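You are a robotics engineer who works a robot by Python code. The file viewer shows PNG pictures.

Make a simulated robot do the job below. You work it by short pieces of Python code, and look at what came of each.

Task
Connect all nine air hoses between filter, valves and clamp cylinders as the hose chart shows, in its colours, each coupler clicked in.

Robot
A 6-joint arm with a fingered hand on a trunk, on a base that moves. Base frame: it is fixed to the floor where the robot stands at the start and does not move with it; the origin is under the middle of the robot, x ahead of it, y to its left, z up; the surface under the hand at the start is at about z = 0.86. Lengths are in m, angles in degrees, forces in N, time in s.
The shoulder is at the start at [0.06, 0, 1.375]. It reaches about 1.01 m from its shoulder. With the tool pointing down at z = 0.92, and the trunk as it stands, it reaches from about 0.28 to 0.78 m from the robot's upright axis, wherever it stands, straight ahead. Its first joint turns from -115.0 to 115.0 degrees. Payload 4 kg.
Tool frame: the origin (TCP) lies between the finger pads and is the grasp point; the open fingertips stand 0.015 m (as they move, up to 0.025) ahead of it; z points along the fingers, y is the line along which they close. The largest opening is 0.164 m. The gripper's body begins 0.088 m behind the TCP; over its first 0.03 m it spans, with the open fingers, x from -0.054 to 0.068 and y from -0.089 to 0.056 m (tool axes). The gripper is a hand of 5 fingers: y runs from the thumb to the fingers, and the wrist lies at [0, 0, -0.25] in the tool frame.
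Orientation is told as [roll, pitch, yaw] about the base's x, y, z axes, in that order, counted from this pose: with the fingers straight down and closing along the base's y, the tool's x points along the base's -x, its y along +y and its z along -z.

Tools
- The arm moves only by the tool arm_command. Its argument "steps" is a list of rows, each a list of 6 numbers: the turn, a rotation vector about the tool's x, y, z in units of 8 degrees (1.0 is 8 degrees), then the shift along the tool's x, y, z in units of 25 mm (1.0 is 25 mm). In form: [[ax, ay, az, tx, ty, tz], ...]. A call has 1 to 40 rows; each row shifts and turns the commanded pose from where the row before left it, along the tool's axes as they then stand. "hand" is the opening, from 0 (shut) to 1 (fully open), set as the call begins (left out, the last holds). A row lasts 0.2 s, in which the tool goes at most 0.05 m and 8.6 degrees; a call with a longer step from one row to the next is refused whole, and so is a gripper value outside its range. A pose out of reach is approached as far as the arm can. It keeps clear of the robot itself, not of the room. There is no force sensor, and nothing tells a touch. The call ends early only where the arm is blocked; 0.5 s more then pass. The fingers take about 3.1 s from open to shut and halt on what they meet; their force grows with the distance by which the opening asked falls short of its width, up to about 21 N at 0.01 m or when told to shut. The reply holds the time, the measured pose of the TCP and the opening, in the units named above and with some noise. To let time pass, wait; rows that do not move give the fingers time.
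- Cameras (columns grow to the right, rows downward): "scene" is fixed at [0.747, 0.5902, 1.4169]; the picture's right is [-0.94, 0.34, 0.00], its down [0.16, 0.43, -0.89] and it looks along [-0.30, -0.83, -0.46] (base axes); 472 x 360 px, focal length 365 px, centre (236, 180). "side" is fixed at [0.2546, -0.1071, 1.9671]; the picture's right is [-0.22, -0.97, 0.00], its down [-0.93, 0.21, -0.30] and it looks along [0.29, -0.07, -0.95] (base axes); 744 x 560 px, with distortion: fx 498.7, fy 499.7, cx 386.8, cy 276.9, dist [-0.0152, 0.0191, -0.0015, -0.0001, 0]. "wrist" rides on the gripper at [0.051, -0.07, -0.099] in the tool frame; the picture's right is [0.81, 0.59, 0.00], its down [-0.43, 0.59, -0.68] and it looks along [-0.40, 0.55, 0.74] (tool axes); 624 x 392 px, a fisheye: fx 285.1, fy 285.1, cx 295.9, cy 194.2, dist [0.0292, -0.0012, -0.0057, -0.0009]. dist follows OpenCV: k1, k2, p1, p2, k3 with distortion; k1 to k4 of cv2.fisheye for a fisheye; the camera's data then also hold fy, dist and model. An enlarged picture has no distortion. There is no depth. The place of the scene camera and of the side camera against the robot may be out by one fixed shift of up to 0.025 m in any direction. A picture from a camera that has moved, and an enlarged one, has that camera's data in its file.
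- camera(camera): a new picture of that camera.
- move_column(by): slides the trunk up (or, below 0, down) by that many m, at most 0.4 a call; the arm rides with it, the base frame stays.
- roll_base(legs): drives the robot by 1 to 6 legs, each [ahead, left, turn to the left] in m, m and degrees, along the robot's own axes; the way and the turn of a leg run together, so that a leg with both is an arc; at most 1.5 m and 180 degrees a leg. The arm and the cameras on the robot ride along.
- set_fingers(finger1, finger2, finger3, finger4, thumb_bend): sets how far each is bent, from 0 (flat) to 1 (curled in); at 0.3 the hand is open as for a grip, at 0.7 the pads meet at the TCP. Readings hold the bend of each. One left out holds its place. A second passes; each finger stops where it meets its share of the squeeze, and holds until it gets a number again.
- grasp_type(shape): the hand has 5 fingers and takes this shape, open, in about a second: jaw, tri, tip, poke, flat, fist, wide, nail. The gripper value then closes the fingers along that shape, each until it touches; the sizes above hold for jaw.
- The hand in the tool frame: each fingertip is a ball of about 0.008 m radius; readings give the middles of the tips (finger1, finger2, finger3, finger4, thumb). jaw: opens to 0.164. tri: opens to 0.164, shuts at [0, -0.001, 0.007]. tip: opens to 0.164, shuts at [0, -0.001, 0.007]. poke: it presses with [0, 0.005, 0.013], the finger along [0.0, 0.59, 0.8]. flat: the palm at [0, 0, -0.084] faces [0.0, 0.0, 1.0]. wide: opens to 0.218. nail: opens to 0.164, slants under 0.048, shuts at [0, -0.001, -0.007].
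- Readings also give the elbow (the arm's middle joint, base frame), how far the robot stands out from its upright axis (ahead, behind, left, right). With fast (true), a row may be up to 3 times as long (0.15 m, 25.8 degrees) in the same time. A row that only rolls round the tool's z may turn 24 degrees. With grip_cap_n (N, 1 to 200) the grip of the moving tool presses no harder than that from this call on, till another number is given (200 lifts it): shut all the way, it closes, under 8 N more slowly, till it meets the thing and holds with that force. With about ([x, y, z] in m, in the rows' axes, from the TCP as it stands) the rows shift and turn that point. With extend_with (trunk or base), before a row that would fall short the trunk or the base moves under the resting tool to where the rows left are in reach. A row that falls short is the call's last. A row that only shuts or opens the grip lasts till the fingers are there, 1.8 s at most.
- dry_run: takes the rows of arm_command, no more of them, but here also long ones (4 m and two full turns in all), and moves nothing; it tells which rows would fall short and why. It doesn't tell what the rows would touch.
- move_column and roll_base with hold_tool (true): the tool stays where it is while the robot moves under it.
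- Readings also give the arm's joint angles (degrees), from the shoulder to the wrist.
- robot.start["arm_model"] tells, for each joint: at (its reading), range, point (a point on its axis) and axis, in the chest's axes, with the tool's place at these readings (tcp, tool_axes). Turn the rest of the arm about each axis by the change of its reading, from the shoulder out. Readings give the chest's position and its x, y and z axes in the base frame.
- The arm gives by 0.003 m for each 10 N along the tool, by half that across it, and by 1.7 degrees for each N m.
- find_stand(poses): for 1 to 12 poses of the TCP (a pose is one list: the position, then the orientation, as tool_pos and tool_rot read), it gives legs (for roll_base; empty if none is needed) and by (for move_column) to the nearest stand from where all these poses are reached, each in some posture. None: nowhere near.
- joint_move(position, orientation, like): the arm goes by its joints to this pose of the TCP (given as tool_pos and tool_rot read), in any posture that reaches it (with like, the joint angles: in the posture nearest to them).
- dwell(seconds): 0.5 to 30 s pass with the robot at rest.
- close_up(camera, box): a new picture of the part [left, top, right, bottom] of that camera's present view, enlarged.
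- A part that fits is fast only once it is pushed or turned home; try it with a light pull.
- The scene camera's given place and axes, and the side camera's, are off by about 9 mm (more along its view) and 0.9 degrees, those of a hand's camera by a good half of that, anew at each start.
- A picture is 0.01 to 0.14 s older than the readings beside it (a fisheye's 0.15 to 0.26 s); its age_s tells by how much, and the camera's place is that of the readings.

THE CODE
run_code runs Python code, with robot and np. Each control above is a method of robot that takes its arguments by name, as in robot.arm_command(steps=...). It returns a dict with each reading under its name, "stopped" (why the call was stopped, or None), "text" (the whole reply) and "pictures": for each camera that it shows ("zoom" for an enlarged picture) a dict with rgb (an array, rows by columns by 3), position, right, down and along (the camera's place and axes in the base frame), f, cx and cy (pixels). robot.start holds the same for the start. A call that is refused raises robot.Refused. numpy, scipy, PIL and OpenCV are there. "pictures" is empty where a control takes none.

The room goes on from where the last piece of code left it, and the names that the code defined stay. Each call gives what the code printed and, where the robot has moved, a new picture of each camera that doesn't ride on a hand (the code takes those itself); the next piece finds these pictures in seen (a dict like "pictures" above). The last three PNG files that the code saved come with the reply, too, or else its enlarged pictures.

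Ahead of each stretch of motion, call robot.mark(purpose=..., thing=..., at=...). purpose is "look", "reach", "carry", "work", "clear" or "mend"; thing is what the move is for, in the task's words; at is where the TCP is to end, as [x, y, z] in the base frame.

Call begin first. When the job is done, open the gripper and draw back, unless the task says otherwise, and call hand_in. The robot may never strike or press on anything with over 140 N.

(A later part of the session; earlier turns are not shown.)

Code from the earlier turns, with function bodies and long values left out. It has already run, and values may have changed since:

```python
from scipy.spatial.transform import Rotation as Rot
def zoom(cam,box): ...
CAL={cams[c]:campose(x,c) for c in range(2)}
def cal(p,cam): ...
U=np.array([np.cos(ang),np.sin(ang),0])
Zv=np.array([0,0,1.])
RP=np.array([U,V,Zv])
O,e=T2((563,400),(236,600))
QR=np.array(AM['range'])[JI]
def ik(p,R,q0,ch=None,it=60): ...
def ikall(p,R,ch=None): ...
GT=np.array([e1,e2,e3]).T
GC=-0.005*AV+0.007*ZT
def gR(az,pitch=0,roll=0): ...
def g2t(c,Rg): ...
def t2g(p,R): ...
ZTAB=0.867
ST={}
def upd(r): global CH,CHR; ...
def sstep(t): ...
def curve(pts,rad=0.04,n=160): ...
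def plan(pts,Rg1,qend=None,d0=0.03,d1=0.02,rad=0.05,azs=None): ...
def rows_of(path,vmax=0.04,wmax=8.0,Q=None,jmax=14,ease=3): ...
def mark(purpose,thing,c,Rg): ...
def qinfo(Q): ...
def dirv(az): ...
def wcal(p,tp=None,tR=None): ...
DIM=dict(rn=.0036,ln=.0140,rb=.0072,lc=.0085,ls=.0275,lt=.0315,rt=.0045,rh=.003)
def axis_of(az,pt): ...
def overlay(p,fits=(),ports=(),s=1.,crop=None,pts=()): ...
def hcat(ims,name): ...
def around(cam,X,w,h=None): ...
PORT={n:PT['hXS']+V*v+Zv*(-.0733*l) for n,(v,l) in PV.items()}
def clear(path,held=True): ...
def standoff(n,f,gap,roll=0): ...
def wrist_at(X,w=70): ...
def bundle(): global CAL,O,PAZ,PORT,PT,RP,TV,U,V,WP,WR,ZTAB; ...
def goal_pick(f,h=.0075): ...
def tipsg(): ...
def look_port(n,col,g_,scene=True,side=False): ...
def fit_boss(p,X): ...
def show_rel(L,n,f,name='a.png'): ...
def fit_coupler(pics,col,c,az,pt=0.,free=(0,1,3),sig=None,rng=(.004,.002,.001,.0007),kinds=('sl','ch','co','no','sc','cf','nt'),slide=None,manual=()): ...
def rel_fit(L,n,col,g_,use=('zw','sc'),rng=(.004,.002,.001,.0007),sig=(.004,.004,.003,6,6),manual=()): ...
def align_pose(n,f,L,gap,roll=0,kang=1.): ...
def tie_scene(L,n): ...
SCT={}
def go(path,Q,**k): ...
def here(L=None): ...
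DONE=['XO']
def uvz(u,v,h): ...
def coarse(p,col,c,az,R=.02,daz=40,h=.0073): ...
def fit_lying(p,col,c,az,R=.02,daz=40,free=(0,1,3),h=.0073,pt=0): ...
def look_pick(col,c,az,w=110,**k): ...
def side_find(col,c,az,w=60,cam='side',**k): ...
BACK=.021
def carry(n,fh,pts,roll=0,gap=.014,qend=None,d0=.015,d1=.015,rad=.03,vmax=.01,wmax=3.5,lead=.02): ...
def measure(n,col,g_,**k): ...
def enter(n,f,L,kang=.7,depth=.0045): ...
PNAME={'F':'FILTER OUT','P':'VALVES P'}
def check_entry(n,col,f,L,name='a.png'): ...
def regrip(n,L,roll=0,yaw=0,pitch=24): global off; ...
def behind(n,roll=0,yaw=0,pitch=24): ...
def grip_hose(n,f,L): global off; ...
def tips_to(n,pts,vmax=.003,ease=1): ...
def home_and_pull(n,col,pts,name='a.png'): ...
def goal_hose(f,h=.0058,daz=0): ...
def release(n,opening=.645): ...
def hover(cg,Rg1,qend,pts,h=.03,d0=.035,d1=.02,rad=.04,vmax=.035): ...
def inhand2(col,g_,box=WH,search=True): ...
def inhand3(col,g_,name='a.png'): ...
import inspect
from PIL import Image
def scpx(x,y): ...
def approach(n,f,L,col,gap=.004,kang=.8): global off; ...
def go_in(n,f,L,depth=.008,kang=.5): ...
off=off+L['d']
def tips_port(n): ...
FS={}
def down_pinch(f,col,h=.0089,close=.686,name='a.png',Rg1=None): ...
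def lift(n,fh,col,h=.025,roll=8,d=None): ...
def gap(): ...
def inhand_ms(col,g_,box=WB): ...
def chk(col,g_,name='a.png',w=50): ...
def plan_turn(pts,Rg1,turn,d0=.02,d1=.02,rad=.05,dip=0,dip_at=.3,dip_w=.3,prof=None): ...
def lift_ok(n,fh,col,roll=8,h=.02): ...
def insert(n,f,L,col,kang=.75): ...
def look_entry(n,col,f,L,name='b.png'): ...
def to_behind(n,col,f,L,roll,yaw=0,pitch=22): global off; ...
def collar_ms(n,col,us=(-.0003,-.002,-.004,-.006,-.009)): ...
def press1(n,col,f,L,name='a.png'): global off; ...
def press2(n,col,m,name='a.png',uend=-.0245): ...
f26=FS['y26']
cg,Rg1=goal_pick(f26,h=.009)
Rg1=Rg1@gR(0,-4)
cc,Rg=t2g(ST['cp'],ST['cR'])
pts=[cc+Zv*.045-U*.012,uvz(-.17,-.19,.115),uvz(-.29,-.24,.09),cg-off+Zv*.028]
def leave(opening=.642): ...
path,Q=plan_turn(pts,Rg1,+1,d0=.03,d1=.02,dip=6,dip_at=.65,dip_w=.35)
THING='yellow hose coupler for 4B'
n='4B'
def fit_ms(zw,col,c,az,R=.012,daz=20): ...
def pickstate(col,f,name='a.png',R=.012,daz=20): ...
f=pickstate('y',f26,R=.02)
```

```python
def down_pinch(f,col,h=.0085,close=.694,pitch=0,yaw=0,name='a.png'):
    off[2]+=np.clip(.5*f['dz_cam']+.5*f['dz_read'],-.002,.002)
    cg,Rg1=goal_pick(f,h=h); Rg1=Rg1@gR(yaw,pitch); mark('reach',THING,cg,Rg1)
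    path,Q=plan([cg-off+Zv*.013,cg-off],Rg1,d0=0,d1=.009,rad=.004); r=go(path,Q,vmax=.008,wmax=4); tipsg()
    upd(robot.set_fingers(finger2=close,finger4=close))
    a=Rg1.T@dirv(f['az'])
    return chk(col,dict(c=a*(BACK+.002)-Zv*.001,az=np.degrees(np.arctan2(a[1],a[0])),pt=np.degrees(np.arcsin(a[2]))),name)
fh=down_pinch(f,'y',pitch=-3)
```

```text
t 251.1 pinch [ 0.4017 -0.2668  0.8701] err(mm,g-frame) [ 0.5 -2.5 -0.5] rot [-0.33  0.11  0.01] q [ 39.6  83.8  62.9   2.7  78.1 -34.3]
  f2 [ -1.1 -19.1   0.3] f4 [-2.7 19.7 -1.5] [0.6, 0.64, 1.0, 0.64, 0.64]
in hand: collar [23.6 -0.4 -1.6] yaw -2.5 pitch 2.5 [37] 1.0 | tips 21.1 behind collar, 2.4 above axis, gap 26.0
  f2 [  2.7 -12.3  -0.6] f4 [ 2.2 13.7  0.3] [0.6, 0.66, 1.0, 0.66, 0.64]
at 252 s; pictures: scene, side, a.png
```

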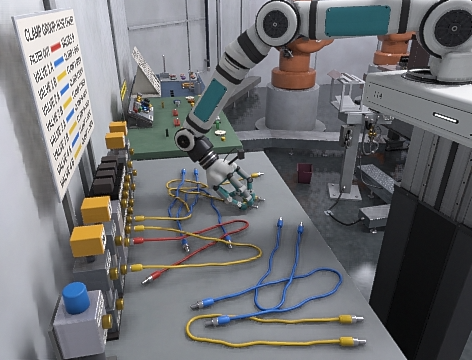

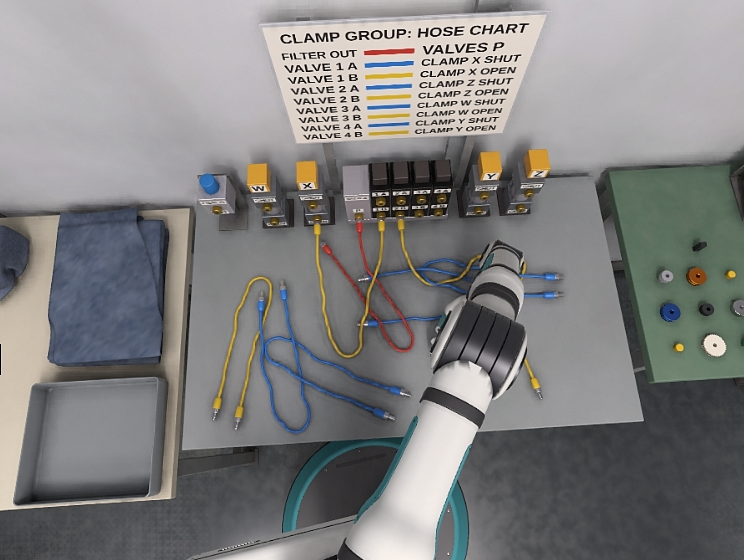

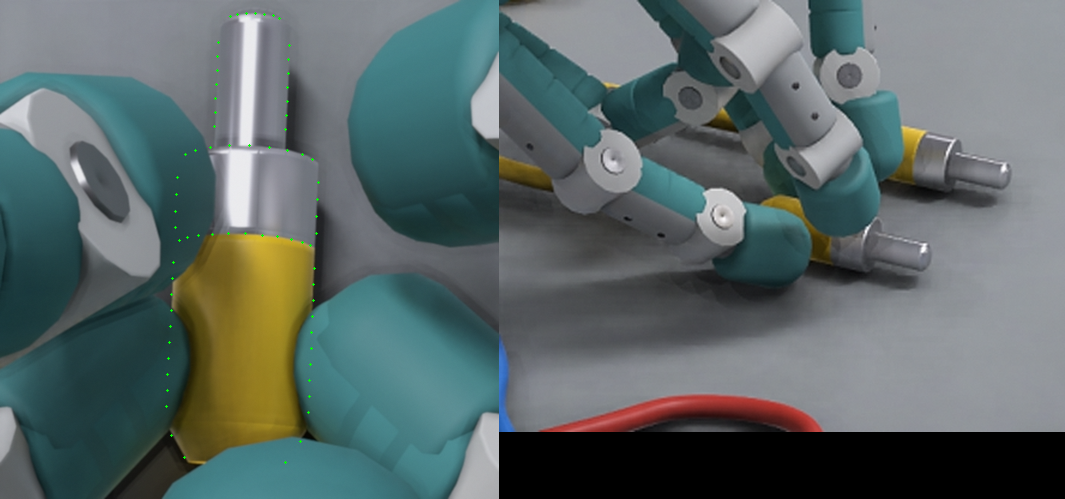

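```python
def fly(n,fh,col,pts,turn,roll,creep=5,up=.03,d1=.05,gap_=.012,vmax=.025,off_port=(.0003,.001,-.0003),**k):
    global off
    g_=dict(fh); g_['pt']=fh['pt']+creep; g_['c']=fh['c']+Zv*.0015*creep/5
    off_=np.array(off_port); c1,Rg1=standoff(n,g_,gap_,roll); c1=c1-off_; cc,Rg=t2g(ST['cp'],ST['cR'])
    path,Q=plan_turn(([cc+Zv*up] if up else [])+list(pts)+[c1-U*.02,c1],Rg1,turn,d0=.005,d1=d1,**k); qinfo(Q)
    if DRY: clear(path); print(len(rows_of(path,Q=Q,vmax=vmax,wmax=7.5))); return
    go(path,Q,vmax=vmax,wmax=7.5); tipsg(); off=off_; print('gap %.1f'%gap())
    return measure_ms(n,col,g_)
def measure_ms(n,col,g_):
    L=look_port(n,col,g_); tie_scene(L,n); best=None
    for da,dp in [(0,0),(7,0),(-7,0),(0,6),(0,-6),(13,0),(-13,0)]:
        g2=dict(g_); g2['az']=g_['az']+da; g2['pt']=g_['pt']+dp; g2['c']=g_['c']+np.array([0,da*.00035,dp*.00035])
        import io,contextlib; buf=io.StringIO()
        try:
            with contextlib.redirect_stdout(buf): f=rel_fit(L,n,col,g2)
        except Exception as e: continue
        s=sum(f['n'])*f['inl']
        if best is None or s>best[0]: best=(s,f,buf.getvalue())
        if f['n'][0]>=38 and s>52: break
    print(best[2],end=''); f=best[1]; show_rel(L,n,f); return f,L
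DRY=True
P26=[uvz(-.285,-.24,.075),uvz(-.17,-.255,.07)]
fly(n,fh,'y',P26,-1,0,dip=3,dip_at=.1)
```

```text
turn -144 length 0.32
q min [ 34.  63.  62.   2.  22. -34.] max [ 48.  84. 102. 136.  78.  -7.] end [ 34.  68.  89. 128.  22.  -8.] ok True
max u (mm) [-122. -145. -166. -187. -184. -161. -130. -102.  -74.  -43.  -11.] worst -11
min h (mm) [-0. 29. 50. 61. 63. 62. 59. 55. 50. 44. 42.] worst 0
nose pitch [-3, -6, -6, -5, -5, -6, -6, -7, -7, -8, -8]
24
at 252 s; pictures: none, as the robot has not moved
```

```python
DRY=False
fh,ok=lift_ok(n,fh,'y',roll=0)
if ok: f,L=fly(n,fh,'y',P26,-1,0,up=.015,dip=3,dip_at=.1)
```

```text
t 253.7 pinch [ 0.4015 -0.2672  0.8904] err(mm,g-frame) [ 0.3 -2.  -0.2] rot [-0.33  0.11  0.01] q [ 39.7  80.7  65.8   2.7  78.2 -34.3]
in hand: collar [23.5 -0.2 -4.4] yaw -0.3 pitch 1.9 [40] 0.98 | tips 21.3 behind collar, 4.3 above axis, gap 25.8
  f2 [  2.1 -13.5  -0.8] f4 [ 2.  12.3 -0.9] [0.6, 0.66, 1.0, 0.66, 0.64]
turn -146 length 0.31
q min [ 33.  63.  66.   2.  23. -34.] max [ 48.  81. 102. 142.  78.  -7.] end [ 33.  68.  90. 135.  23. -12.] ok True
t 258.9 pinch [ 0.6688 -0.3169  0.9151] err(mm,g-frame) [2.4 2.3 0.6] rot [ 0.22  0.01 -0.1 ] q [ 33.3  67.7  90.2 135.2  22.6 -11.8]
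  f2 [  2.1 -13.5  -0.8] f4 [ 1.8 11.6 -0.7] [0.6, 0.66, 1.0, 0.66, 0.64]
gap 25.1
scene tie [-0.6 -0.1  0.2] 14 0.07
cam shift [0.8 0.6 0.3] slide 1.9 | tip u,v,z [-10.9   1.5  -0.3] yaw 1.9 pitch 0.4 sd [0.05 0.05 0.08 0.31 0.36 0.77] [39, 20] 0.97 | in hand [23.8  0.2 -3.6] 1.6 7.3
at 259 s; pictures: scene, side, b.png, a.png
```

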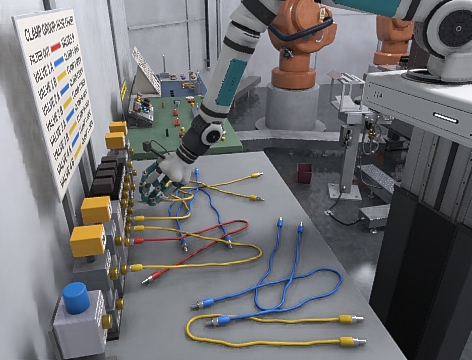

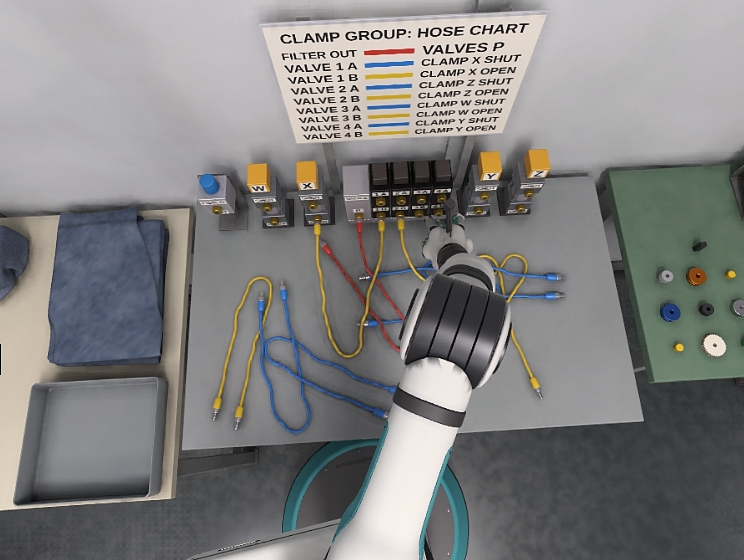

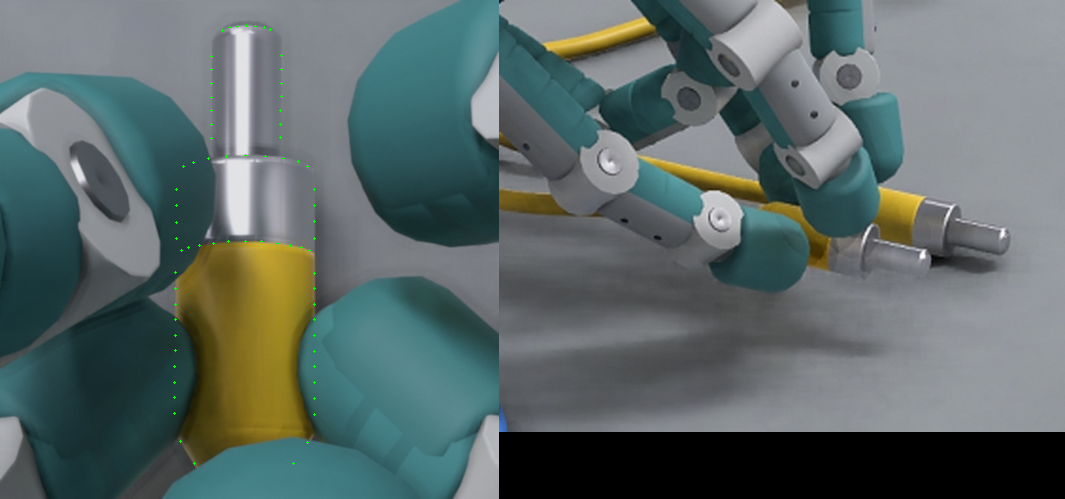

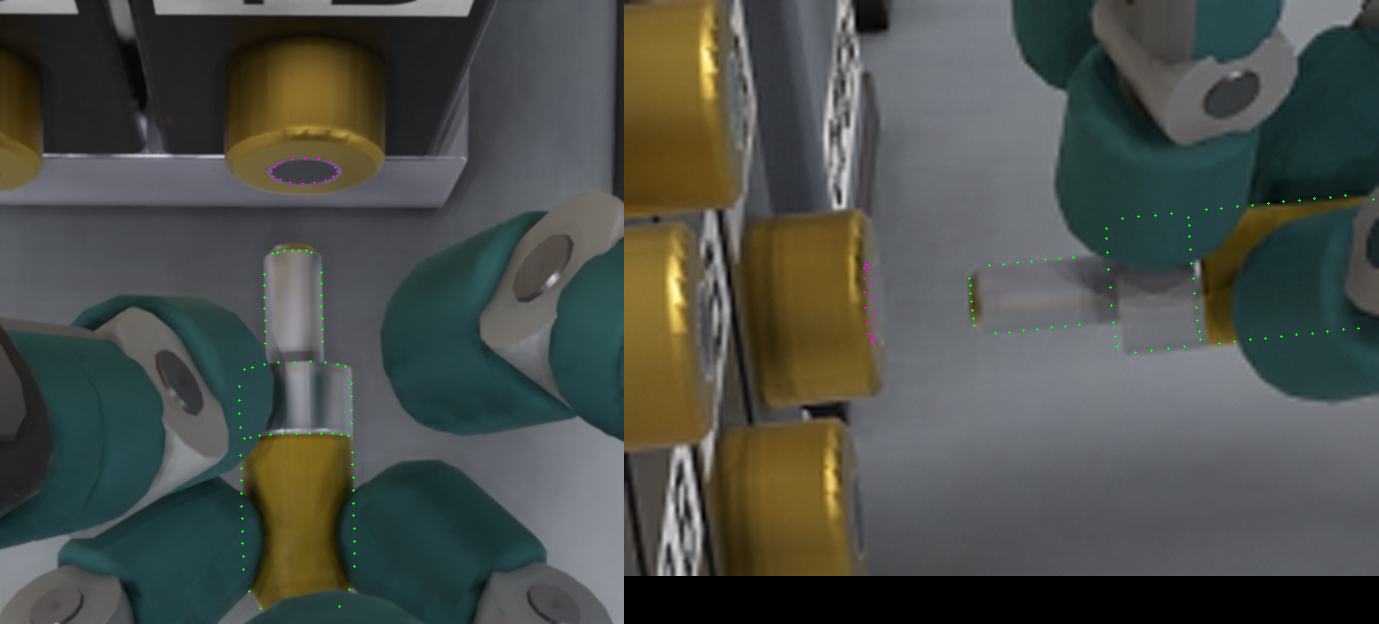

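```python
def go_in(n,f,L,depth=.008,kang=.6):
    c1,Rg1=align_pose(n,f,L,.003,kang=kang); mark('work',THING+', into '+PNAME[n],c1+U*.018,Rg1)
    path,Q=plan([c1,c1+U*(.003+depth)],Rg1,d0=0,d1=.003+depth,rad=.0015)
    r=go(path,Q,vmax=.003,wmax=2.5,ease=1); tipsg(); return r
go_in(n,f,L); g=look_entry(n,'y',f,L)
```

```text
t 261.2 pinch [ 0.686  -0.3207  0.9144] err(mm,g-frame) [ 1.1  2.1 -0.7] rot [ 0.42 -0.01  0.11] q [ 32.3  68.9  86.7 134.   20.2  -8.5]
  f2 [  1.3 -13.   -1.7] f4 [ 0.5 11.1 -2.9] [0.6, 0.66, 1.0, 0.66, 0.64]
entry: collar u -11.8 [15]
at 261 s; pictures: scene, side, b.png
```

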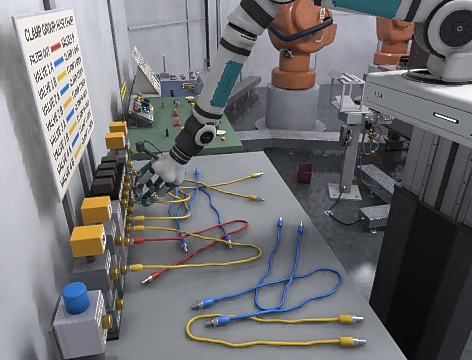

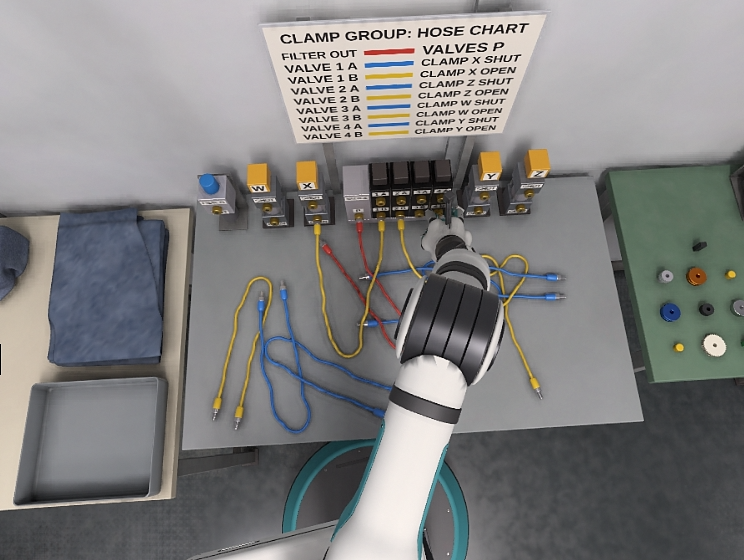

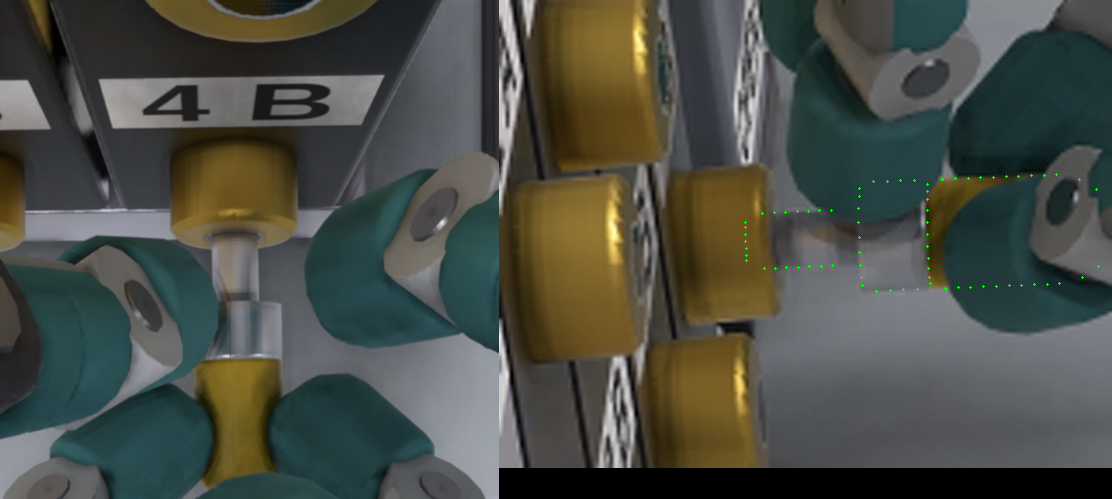

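```python
f,L=to_behind(n,'y',f,L,roll=0); print(off)
```

```text
q min [ 32.  69.  87. 134.  20. -31.] max [ 38.  82.  92. 150.  62.  -9.] end [ 38.  82.  89. 150.  62. -31.] ok True
max u (mm) [  3.   1.  -2.  -6. -10. -15. -20. -24. -28. -32. -35.] worst 3
min h (mm) [45. 44. 43. 41. 40. 39. 37. 36. 33. 26. 24.] worst 24
nose pitch [-7, -7, -5, -2, 2, 6, 11, 15, 19, 21, 22]
t 264.8 pinch [ 0.6622 -0.3172  0.9031] err(mm,g-frame) [1.1 1.6 0.5] rot [ 0.15 -0.15 -0.07] q [ 37.2  81.5  89.4 150.4  62.2 -31.2]
  f2 [ -1.  -21.3  -1.5] f4 [-1.  20.7 -1.6] [0.6, 0.63, 1.0, 0.63, 0.64]
   tips mid (reading) [-54.4  -0.2  -7.5] f2 [-54.4 -21.2  -7.5] f4 [-54.4  20.8  -7.5]
cam shift [ 0.5 -0.8  0.6] collar [-11.    0.1   0.7] rear [-42.5  -0.7  -6.8] yaw 1.5 pitch 13.3 [32, 13] 0.9
[ 0.0012  0.0014 -0.    ]
at 265 s; pictures: scene, side, a.png
```

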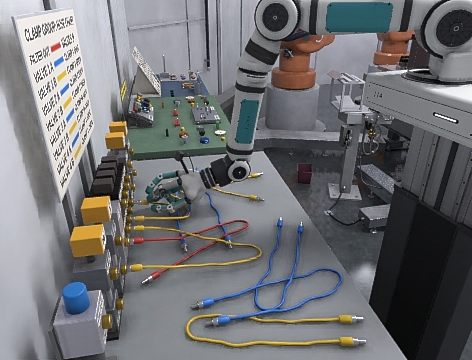

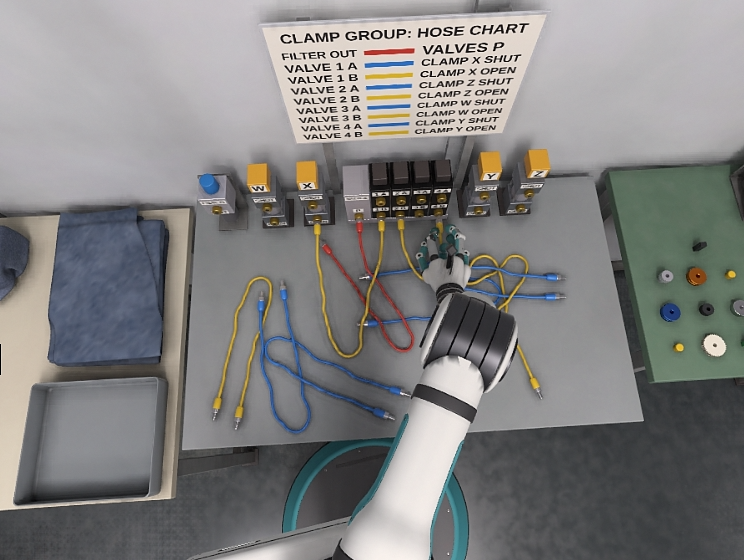

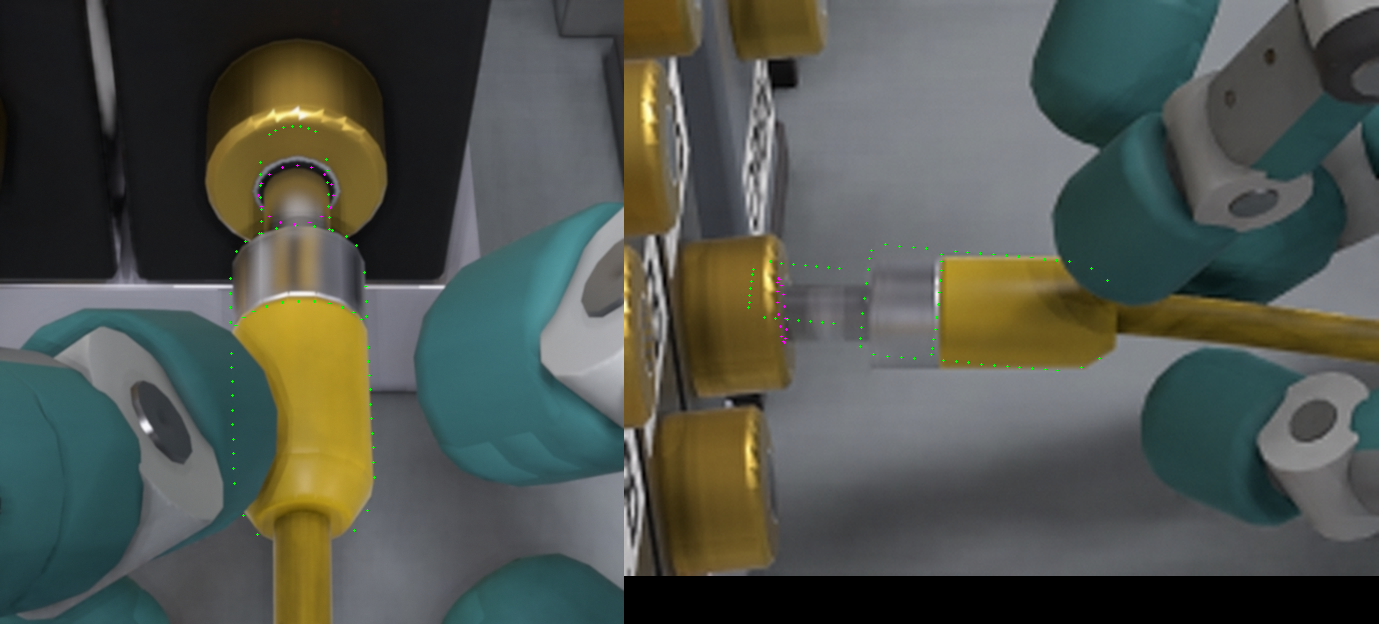

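```python
def look_in(n,col,depth=.004,pt=7.5,az=0,name='a.png'):
    X=PORT[n]-U*.022; z=wrist_at(X,120); zw=wcal(z,ST['cp']+off,ST['cR']); sc=around('scene',PORT[n]-U*.028,min(70,365*.105/np.linalg.norm(PORT[n]-CAL['scene'][0]))); sc['position']=sc['position']+SCT.get(n,np.zeros(3))
    b=fit_boss(zw,PORT[n]); d=PORT[n]-b['X'] if b and b['n']>=12 else np.zeros(3); zw['position']=zw['position']+d; best=None
    for p_,a_ in [(7.5,0),(7,-5),(7,5),(4,0),(10.5,0),(5,-9),(5,9),(2,-9),(2,9)]:
        ax=axis_of(PAZ+a_,p_)
        try: f=fit_coupler([zw,sc],col,PORT[n]-ax*.0118-Zv*.0001,PAZ+a_,p_,free=(0,1,2,3,4),sig=(.002,.0006,.0004,2.5,2),slide=.0025,kinds=('sl','ch','co','sc','cf'),rng=(.002,.001,.0007))
        except Exception: continue
        ax=axis_of(f['az'],f['pt']); k=((PORT[n]-f['c'])@U)/(ax@U); miss=np.linalg.norm(f['c']+ax*k-PORT[n])
        s=sum(f['n'])*f['inl']-max(0,miss-.0006)*8000
        if best is None or s>best[0]: best=(s,f,miss)
    f=best[1]; ax=axis_of(f['az'],f['pt']); f['rear']=RP@(f['c']-ax*DIM['lt']-PORT[n]); f['front']=RP@(f['c']-PORT[n])
    print('cam shift',np.round(RP@d*1000,1),'collar',np.round(f['front']*1000,1),'rear',np.round(f['rear']*1000,1),'yaw %.1f pitch %.1f'%(f['az']-PAZ,f['pt']),f['n'],round(f['inl'],2),'miss %.1f'%(best[2]*1000))
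    L=dict(z=z,zw=zw,sc=sc,d=d); hcat([overlay(zw,[f],s=.75),overlay(sc,[f],s=1.3)],name); f['good']=best[2]<.0012 and sum(f['n'])>35 and -.014<f['front'][0]<-.008; return f,L
f,L=look_in(n,'y',name='b.png')
if f['good']: m,u,g=press1(n,'y',f,L)
```

```text
cam shift [ 0.6 -0.8  0.7] collar [-11.3  -0.1  -1.6] rear [-43.5  -0.7  -5.6] yaw 1.1 pitch 7.1 [21, 26] 1.0 miss 0.2
correction [ 0.9 -0.1 -1. ]
t 265.3 pinch [ 0.6633 -0.3178  0.9018] err(mm,g-frame) [1.3 1.3 0.1] rot [ 0.15 -0.15 -0.07] q [ 37.2  81.7  89.  150.4  62.1 -31. ]
   tips mid (reading) [-51.1   0.3  -7.3] f2 [-51.1  -9.9  -7.1] f4 [-51.2  10.6  -7.4]
t 268.9 pinch [ 0.6763 -0.3193  0.9084] err(mm,g-frame) [-7.5  1.4  2. ] rot [ 0.17  0.39 -0.22] q [ 36.2  81.2  87.4 150.8  59.5 -29.9]
  f2 [ 0.4 -9.1  0.6] f4 [ 1.5 10.3  1.5] [0.6, 0.69, 1.0, 0.69, 0.64]
   tips mid (reading) [-39.4   0.9   0.9] f2 [-39.8  -8.8   0.3] f4 [-39.   10.6   1.6]
   collar u -3.0 pitch 0.7 [24] give [-7.7  1.4 -0.9]
at 270 s; pictures: scene, side, b.png, a.png
```

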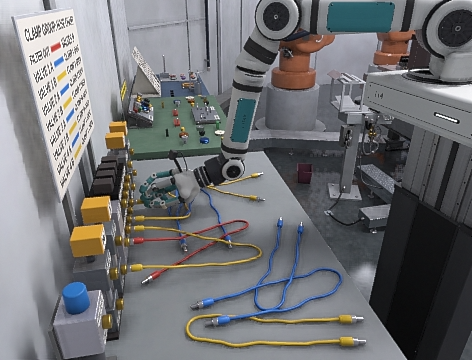

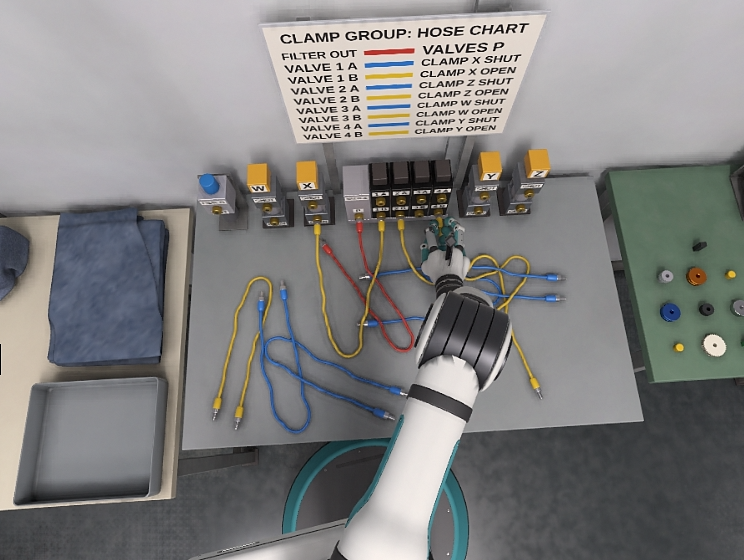

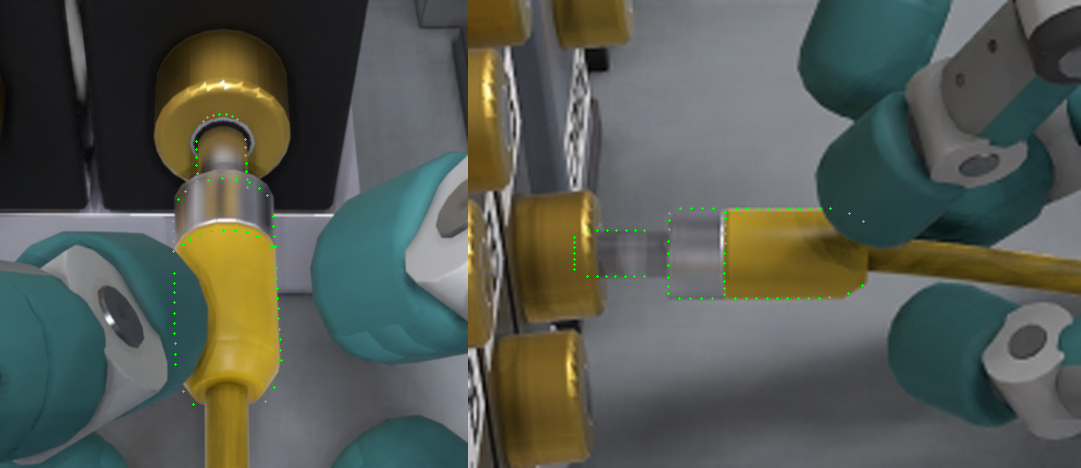

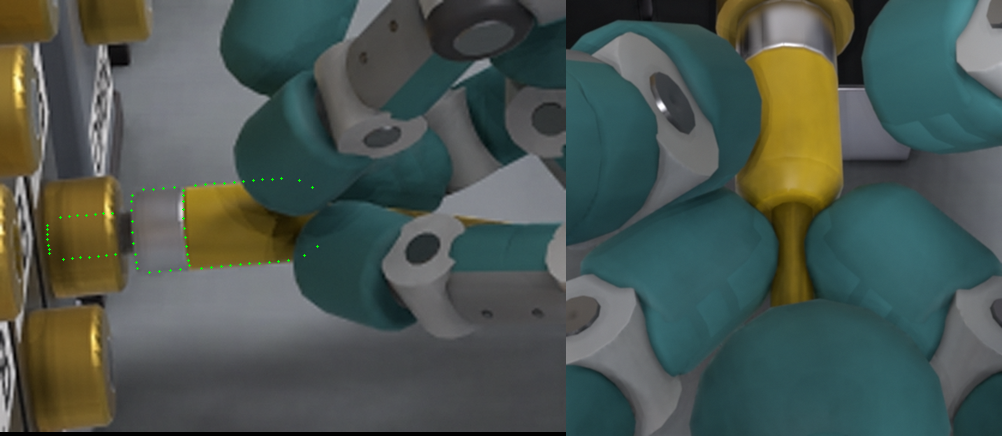

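```python
print(press2(n,'y',m,uend=-.023))
```

```text
t 271.0 pinch [ 0.6798 -0.3202  0.9063] err(mm,g-frame) [-11.4   1.3   1. ] rot [ 0.22  0.57 -0.25] q [ 36.   81.3  86.8 150.8  58.8 -29.5]
  f2 [ 2.  -7.8  0.9] f4 [ 2.3 10.   0.7] [0.6, 0.69, 1.0, 0.68, 0.64]
   tips mid (reading) [-34.5   1.1  -0.9] f2 [-34.7  -7.8  -0.9] f4 [-34.4  10.   -0.9]
   collar u -0.5 pitch -0.2 [28] give [-11.    1.4  -3.3]
t 272.8 pinch [ 0.6723 -0.3188  0.9073] err(mm,g-frame) [ 1.9  1.5 -1.4] rot [ 0.1  -0.17  0.06] q [ 36.7  80.9  88.7 150.6  61.1 -30.5]
   tips mid (reading) [-42.    0.7  -0.1] f2 [-42.3  -9.1   0.2] f4 [-41.7  10.6  -0.5]
   collar u -0.5 pitch -0.2 [32] give [ 2.3  1.5 -0.6]
True
at 273 s; pictures: scene, side, a.png
```

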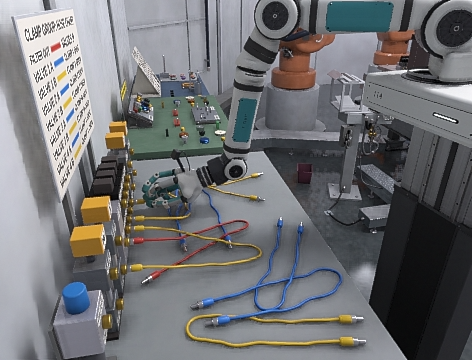

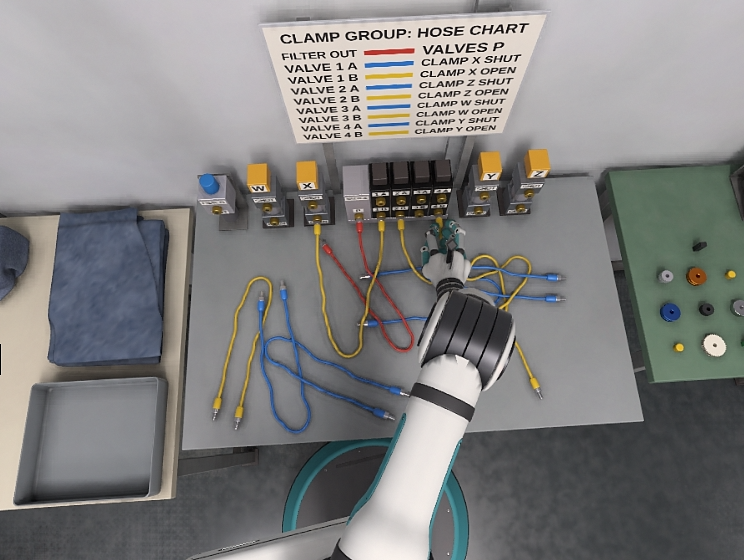

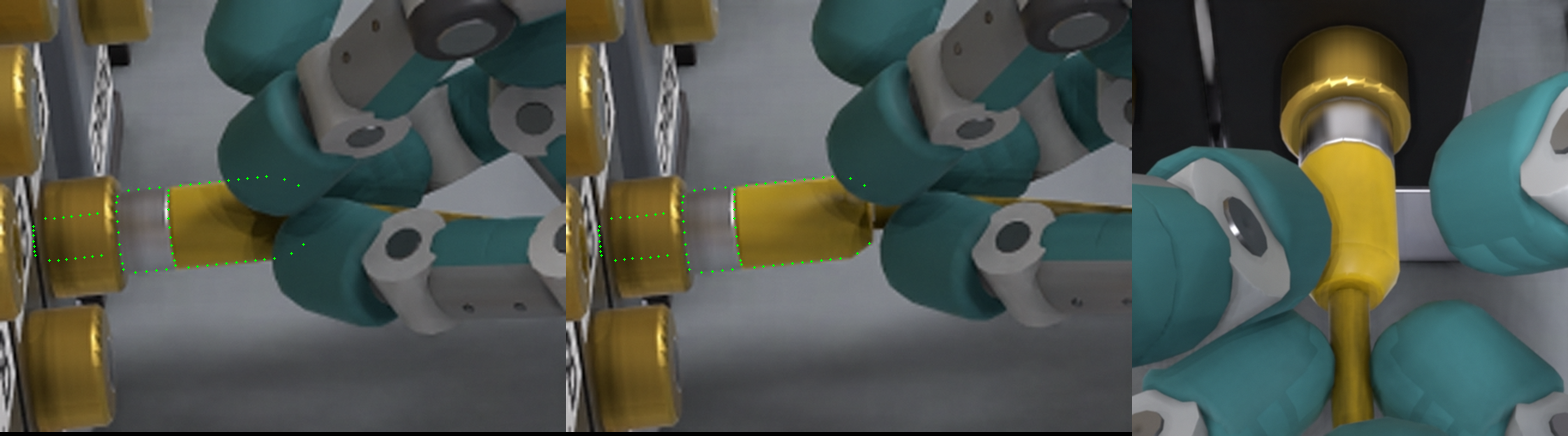

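```python
DONE.append('4B')
def far_find(col,c,az,cam,w=45,R=.025,daz=30):
    q=around(cam,np.array(c)-dirv(az)*.01,w); f=fit_ms(q,col,c,az,R,daz); return f,overlay(q,[f],s=.7 if cam=='side' else 1.1)
f27,im=far_find('y',FS['y27']['c'],FS['y27']['az'],'scene'); f28,im2=far_find('y',FS['y28']['c'],FS['y28']['az'],'side'); hcat([im,im2],'a.png')
def swing(f,pts,turn,pitch=0,yaw=0,h=.028,off_=(.001,.0008,-.001),go_=True,opening=.642,qend=None,d0=.03,d1=.02,**k):
    global off
    cg,Rg1=goal_pick(f,h=.009); Rg1=Rg1@gR(yaw,pitch); cc,Rg=t2g(ST['cp'],ST['cR']); o=np.array(off_)
    P=[cc+Zv*.045-U*.012]+list(pts)+[cg-o+Zv*h]
    path,Q=plan_turn(P,Rg1,turn,d0=d0,d1=d1,**k) if qend is None else plan(P,Rg1,qend=np.array(qend,float),d0=d0,d1=d1,rad=.06)
    qinfo(Q); clear(path,False); return path,Q,cg,Rg1,o
S=swing(f27,[uvz(-.2,-.27,.115),uvz(-.33,-.30,.085)],+1,pitch=-3,dip=6,dip_at=.7,dip_w=.35)
```

```text
y collar uv [-0.3707 -0.2988] az 132.6 [37] 0.95
y collar uv [-0.4137 -0.4704] az 187.7 [60] 1.0
turn 142 length 0.37
q min [ 37.  70.  70.   1.  60. -35.] max [ 54.  81.  97. 150.  79.  -7.] end [ 45.  78.  70.   1.  76. -35.] ok True
max u (mm) [ -26.  -39.  -65.  -96. -128. -159. -177. -173. -160. -155. -164.] worst -26
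min h (mm) [ 29.  61.  83.  93.  99. 100.  96.  89.  78.  58.  28.] worst 28
nose pitch [22, 22, 19, 17, 13, 8, 2, -2, -3, -3, -3]
at 273 s; pictures: a.png
```

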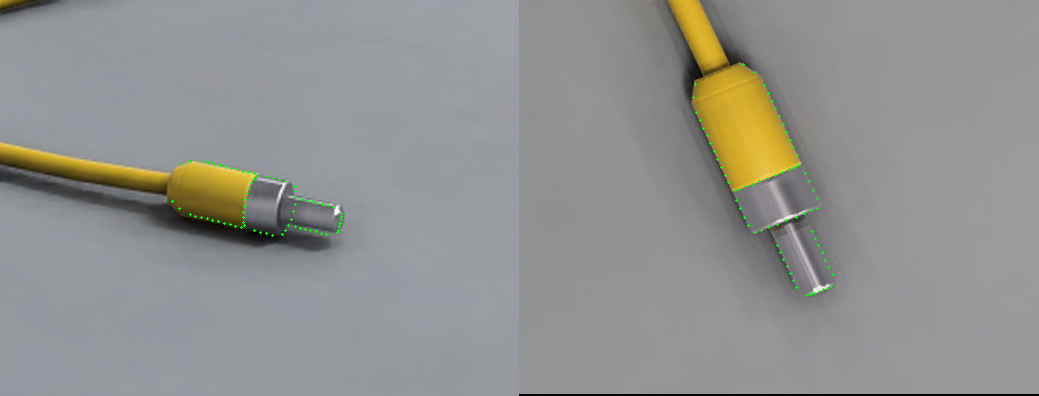

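```python
def do_swing(S,thing,port,opening=.642):
    global off,THING,n
    path,Q,cg,Rg1,o=S; leave(opening); THING=thing; n=port
    mark('reach',THING,cg,Rg1); go(path,Q,vmax=.035,wmax=8); off=o.copy(); tipsg()
S=swing(f27,[uvz(-.2,-.27,.115),uvz(-.33,-.30,.085)],+1,pitch=-3,dip=7.5,dip_at=.68,dip_w=.35)
do_swing(S,'yellow hose coupler for clamp Y OPEN','YO'); f=pickstate('y',f27)
hcat([overlay(cal(zoom('scene',[130,150,280,230]),'scene'),s=2.2)],'b.png')
```

```text
turn 142 length 0.37
q min [ 37.  70.  70.   1.  60. -35.] max [ 53.  81.  97. 150.  79.  -7.] end [ 45.  78.  70.   1.  76. -35.] ok True
max u (mm) [ -26.  -39.  -65.  -96. -128. -159. -177. -174. -160. -155. -164.] worst -26
min h (mm) [ 29.  61.  83.  93.  99. 100.  96.  89.  78.  58.  28.] worst 28
nose pitch [22, 22, 19, 17, 13, 7, 0, -3, -3, -3, -3]
Traceback (most recent call last):
  File "code128", line 6, in <module>
    do_swing(S,'yellow hose coupler for clamp Y OPEN','YO'); f=pickstate('y',f27)
    ~~~~~~~~^^^^^^^^^^^^^^^^^^^^^^^^^^^^^^^^^^^^^^^^^^^^^^^
  File "code128", line 4, in do_swing
    mark('reach',THING,cg,Rg1); go(path,Q,vmax=.035,wmax=8); off=o.copy(); tipsg()
                                ~~^^^^^^^^^^^^^^^^^^^^^^^^^
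  File "code42", line 4, in go
    assert np.all(Q>lo) and np.all(Q<hi),(Q.min(0),Q.max(0))
           ^^^^^^^^^^^^^^^^^^^^^^^^^^^^^
AssertionError: (array([ 36.9887,  70.0883,  70.1738,   1.4835,  60.1867, -34.9176]), array([ 53.4627,  81.258 ,  96.8906, 150.2999,  79.3702,  -6.8682]))
at 274 s; pictures: scene, side
```

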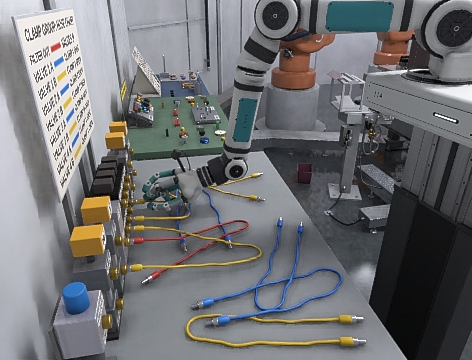

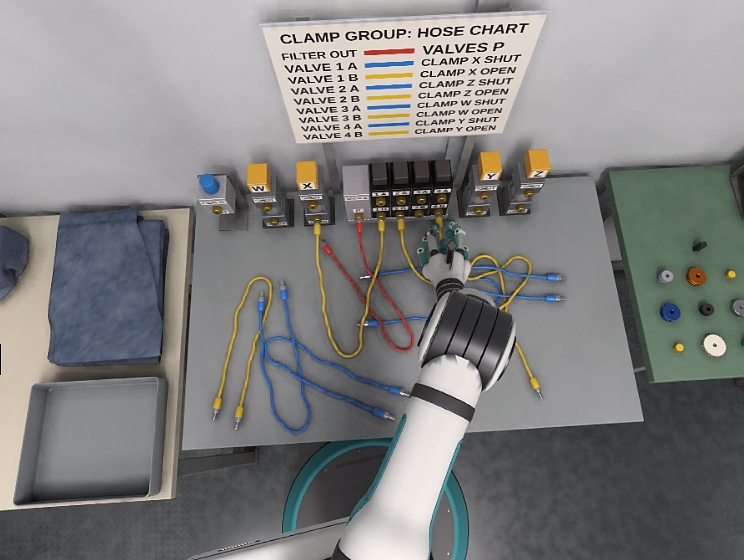

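```python
from scipy.ndimage import gaussian_filter1d,maximum_filter1d
def plan_turn(pts,Rg1,turn,d0=.02,d1=.02,rad=.05,dip=0,dip_at=.3,dip_w=.3,prof=None,j5=77.5):
    c0,Rg0=t2g(ST['cp'],ST['cR']); C,s=curve([c0]+list(pts),rad); L=s[-1]
    x=np.clip((s-d0)/max(L-d0-d1,1e-6),0,1); b=.35*sstep(x)+.65*x
    if prof is not None: b=gaussian_filter1d(np.interp(x,*prof),3,mode='nearest'); b=(b-b[0])/(b[-1]-b[0])
    a0=np.arctan2(Rg0[1,0],Rg0[0,0]); a1=np.arctan2(Rg1[1,0],Rg1[0,0]); da=(a1-a0+np.pi)%(2*np.pi)-np.pi
    if turn*da<0: da+=turn*2*np.pi
    Rz=lambda a:Rot.from_rotvec(Zv*a).as_matrix(); A0=Rz(-a0)@Rg0; A1=Rz(-a1)@Rg1; rv=Rot.from_matrix(A1@A0.T).as_rotvec()
    dp=np.zeros(len(C)); i=np.arange(len(C)); win=np.clip(np.minimum(i,i[::-1])/10,0,1)
    for it in range(5):
        out=[];Q=[];q=ST['q'].copy()
        for c,t,d in zip(C,b,dp):
            R=Rz(a0+da*t)@gR(0,-d)@Rot.from_rotvec(rv*t).as_matrix()@A0@GT.T; q,e=ik(c-R@GC,R,q); out.append((c-R@GC,R)); Q.append(q)
        Q=np.array(Q); ex=np.clip(np.abs(Q[:,4])-j5,0,None)
        if ex[8:-8].max()<.4: break
        dp=dp+gaussian_filter1d(maximum_filter1d(ex,25),7)*.8*win
    print('turn %.0f length %.2f dip %.1f'%(np.degrees(da),L,dp.max())); return out,Q
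def do_swing(S,thing,port,opening=.642,opened=False):
    global off,THING,n
    path,Q,cg,Rg1,o=S
    lo=np.minimum(QR[:,0]+2,Q[0]-.1); hi=np.maximum(QR[:,1]-2,Q[0]+.1); assert np.all(Q>lo) and np.all(Q<hi)
    if not opened: leave(opening)
    THING=thing; n=port
    mark('reach',THING,cg,Rg1); go(path,Q,vmax=.035,wmax=8); off=o.copy(); tipsg()
S=swing(f27,[uvz(-.2,-.27,.115),uvz(-.33,-.30,.085)],+1,pitch=-3)
do_swing(S,'yellow hose coupler for clamp Y OPEN','YO',opened=True); f=pickstate('y',f27)
hcat([overlay(cal(zoom('scene',[130,150,280,230]),'scene'),s=2.2)],'b.png')
```

```text
turn 142 length 0.37 dip 5.6
q min [ 37.  70.  70.   2.  60. -35.] max [ 54.  81.  97. 150.  77.  -7.] end [ 45.  78.  70.   2.  76. -35.] ok True
max u (mm) [ -26.  -39.  -65.  -96. -128. -159. -177. -173. -164. -164. -164.] worst -26
min h (mm) [ 29.  61.  83.  93.  99. 100.  96.  89.  78.  58.  28.] worst 28
nose pitch [22, 22, 19, 17, 13, 9, 2, -2, -5, -6, -3]
t 279.4 pinch [ 0.363  -0.294   0.8983] err(mm,g-frame) [-0.6 -2.2 -0.8] rot [-0.25  0.16  0.12] q [ 45.2  78.   70.5   1.8  76.3 -35.1]
  f2 [ -1.5 -19.9  -1.5] f4 [-1.7 19.5 -0.9] [0.6, 0.64, 1.0, 0.64, 0.64]
y collar uv [-0.3705 -0.3036] az 137.4 [48] 1.0
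pinch goal in hand frame [ -1.5   1.9 -29.1] daz 4.8 | hand higher than thought: camera -0.7 reading 0.3
at 279 s; pictures: scene, side, a.png, b.png
```

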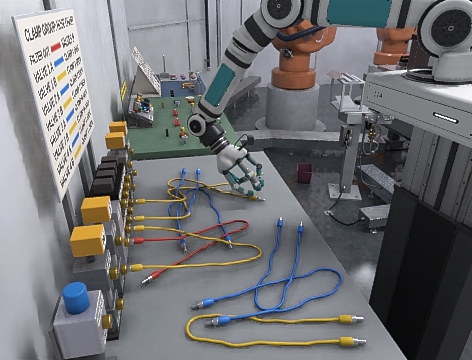

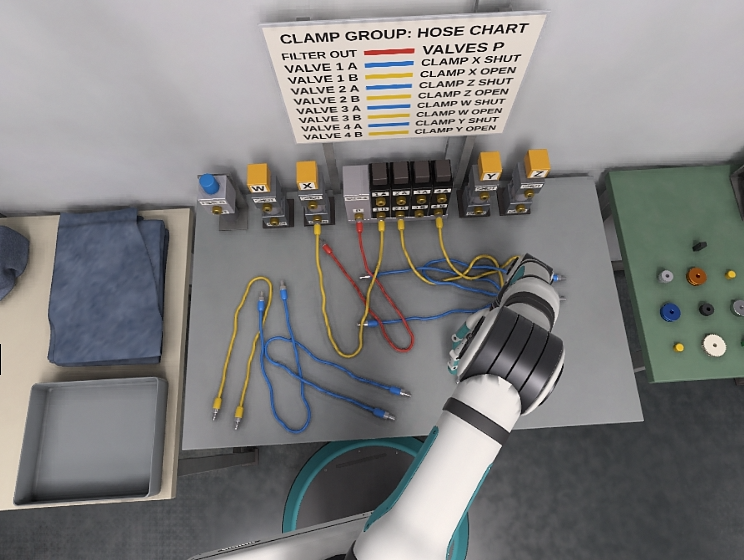

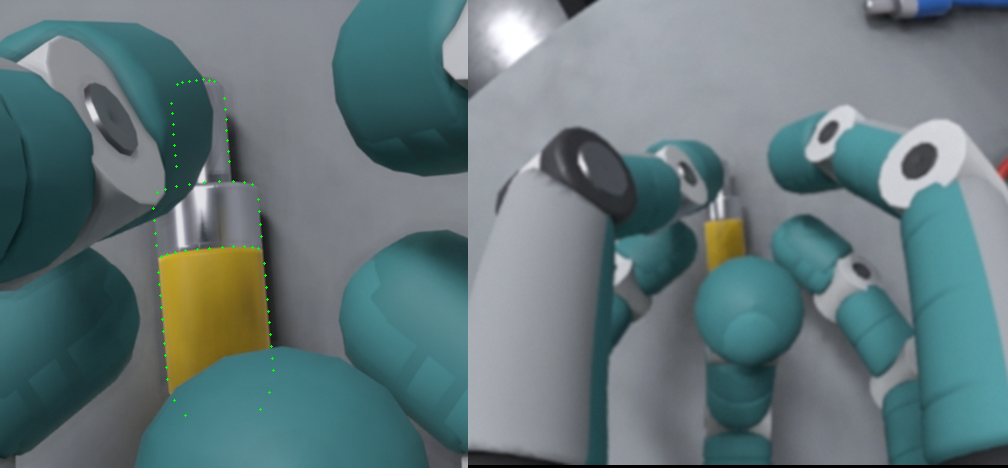

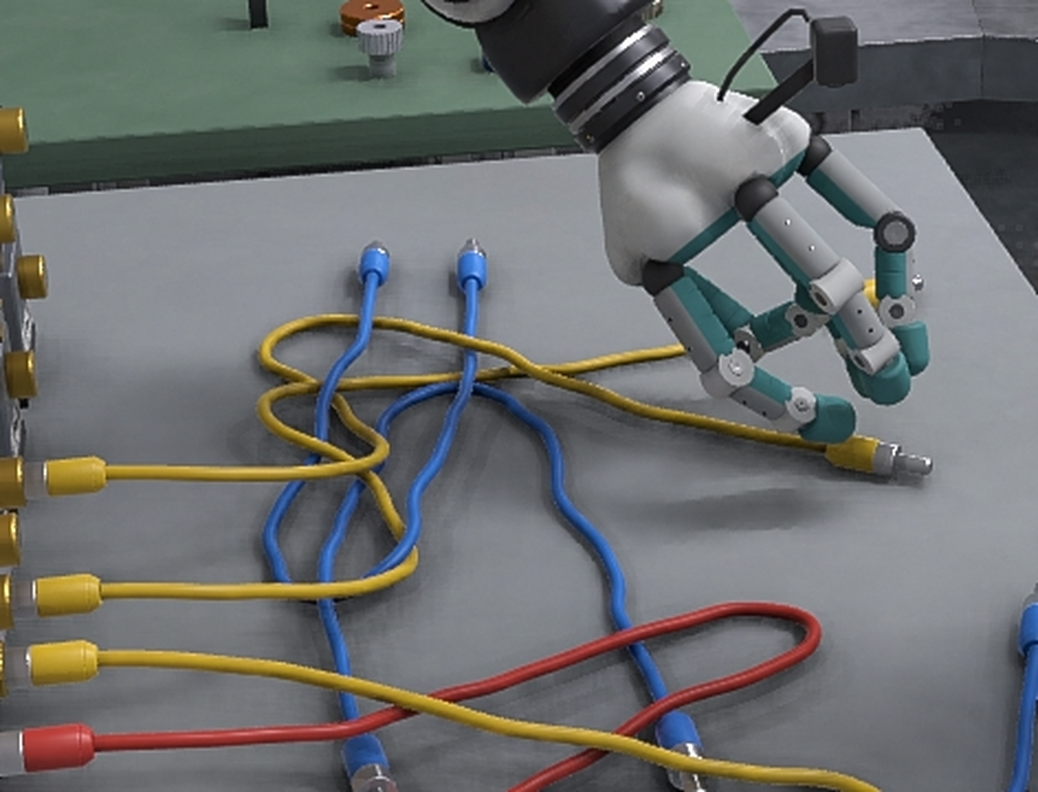

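```python
fh=down_pinch(f,'y',h=.0079,pitch=-3)
P27=[uvz(-.315,-.285,.075),uvz(-.19,-.335,.075)]
DRY=True; fly(n,fh,'y',P27,-1,0); DRY=False
```

```text
t 281.0 pinch [ 0.3646 -0.2963  0.8694] err(mm,g-frame) [-0.7 -3.7 -0.8] rot [-0.37 -0.22 -0.19] q [ 44.   83.3  64.7  -0.6  77.2 -37. ]
  f2 [ -0.5 -19.4  -0.4] f4 [-0.8 20.6  1.1] [0.6, 0.64, 1.0, 0.64, 0.64]
in hand: collar [23.5 -4.  -0.5] yaw -3.8 pitch 1.8 [45] 0.98 | tips 22.0 behind collar, 1.7 above axis, gap 26.1
  f2 [  0.6 -16.6   0.5] f4 [2.3 9.5 0.5] [0.6, 0.65, 1.0, 0.68, 0.64]
turn -143 length 0.36 dip 0.0
q min [ 43.  66.  66.  -1.  24. -37.] max [ 55.  83.  92. 113.  77.  11.] end [ 43.  73.  78. 103.  24.  11.] ok True
max u (mm) [-154. -168. -183. -200. -198. -175. -142. -111.  -81.  -47.  -11.] worst -11
min h (mm) [-1. 32. 55. 64. 65. 65. 63. 57. 51. 44. 40.] worst -1
nose pitch [-3, -3, -4, -4, -5, -5, -6, -6, -7, -7, -7]
24
at 282 s; pictures: scene, side, a.png
```

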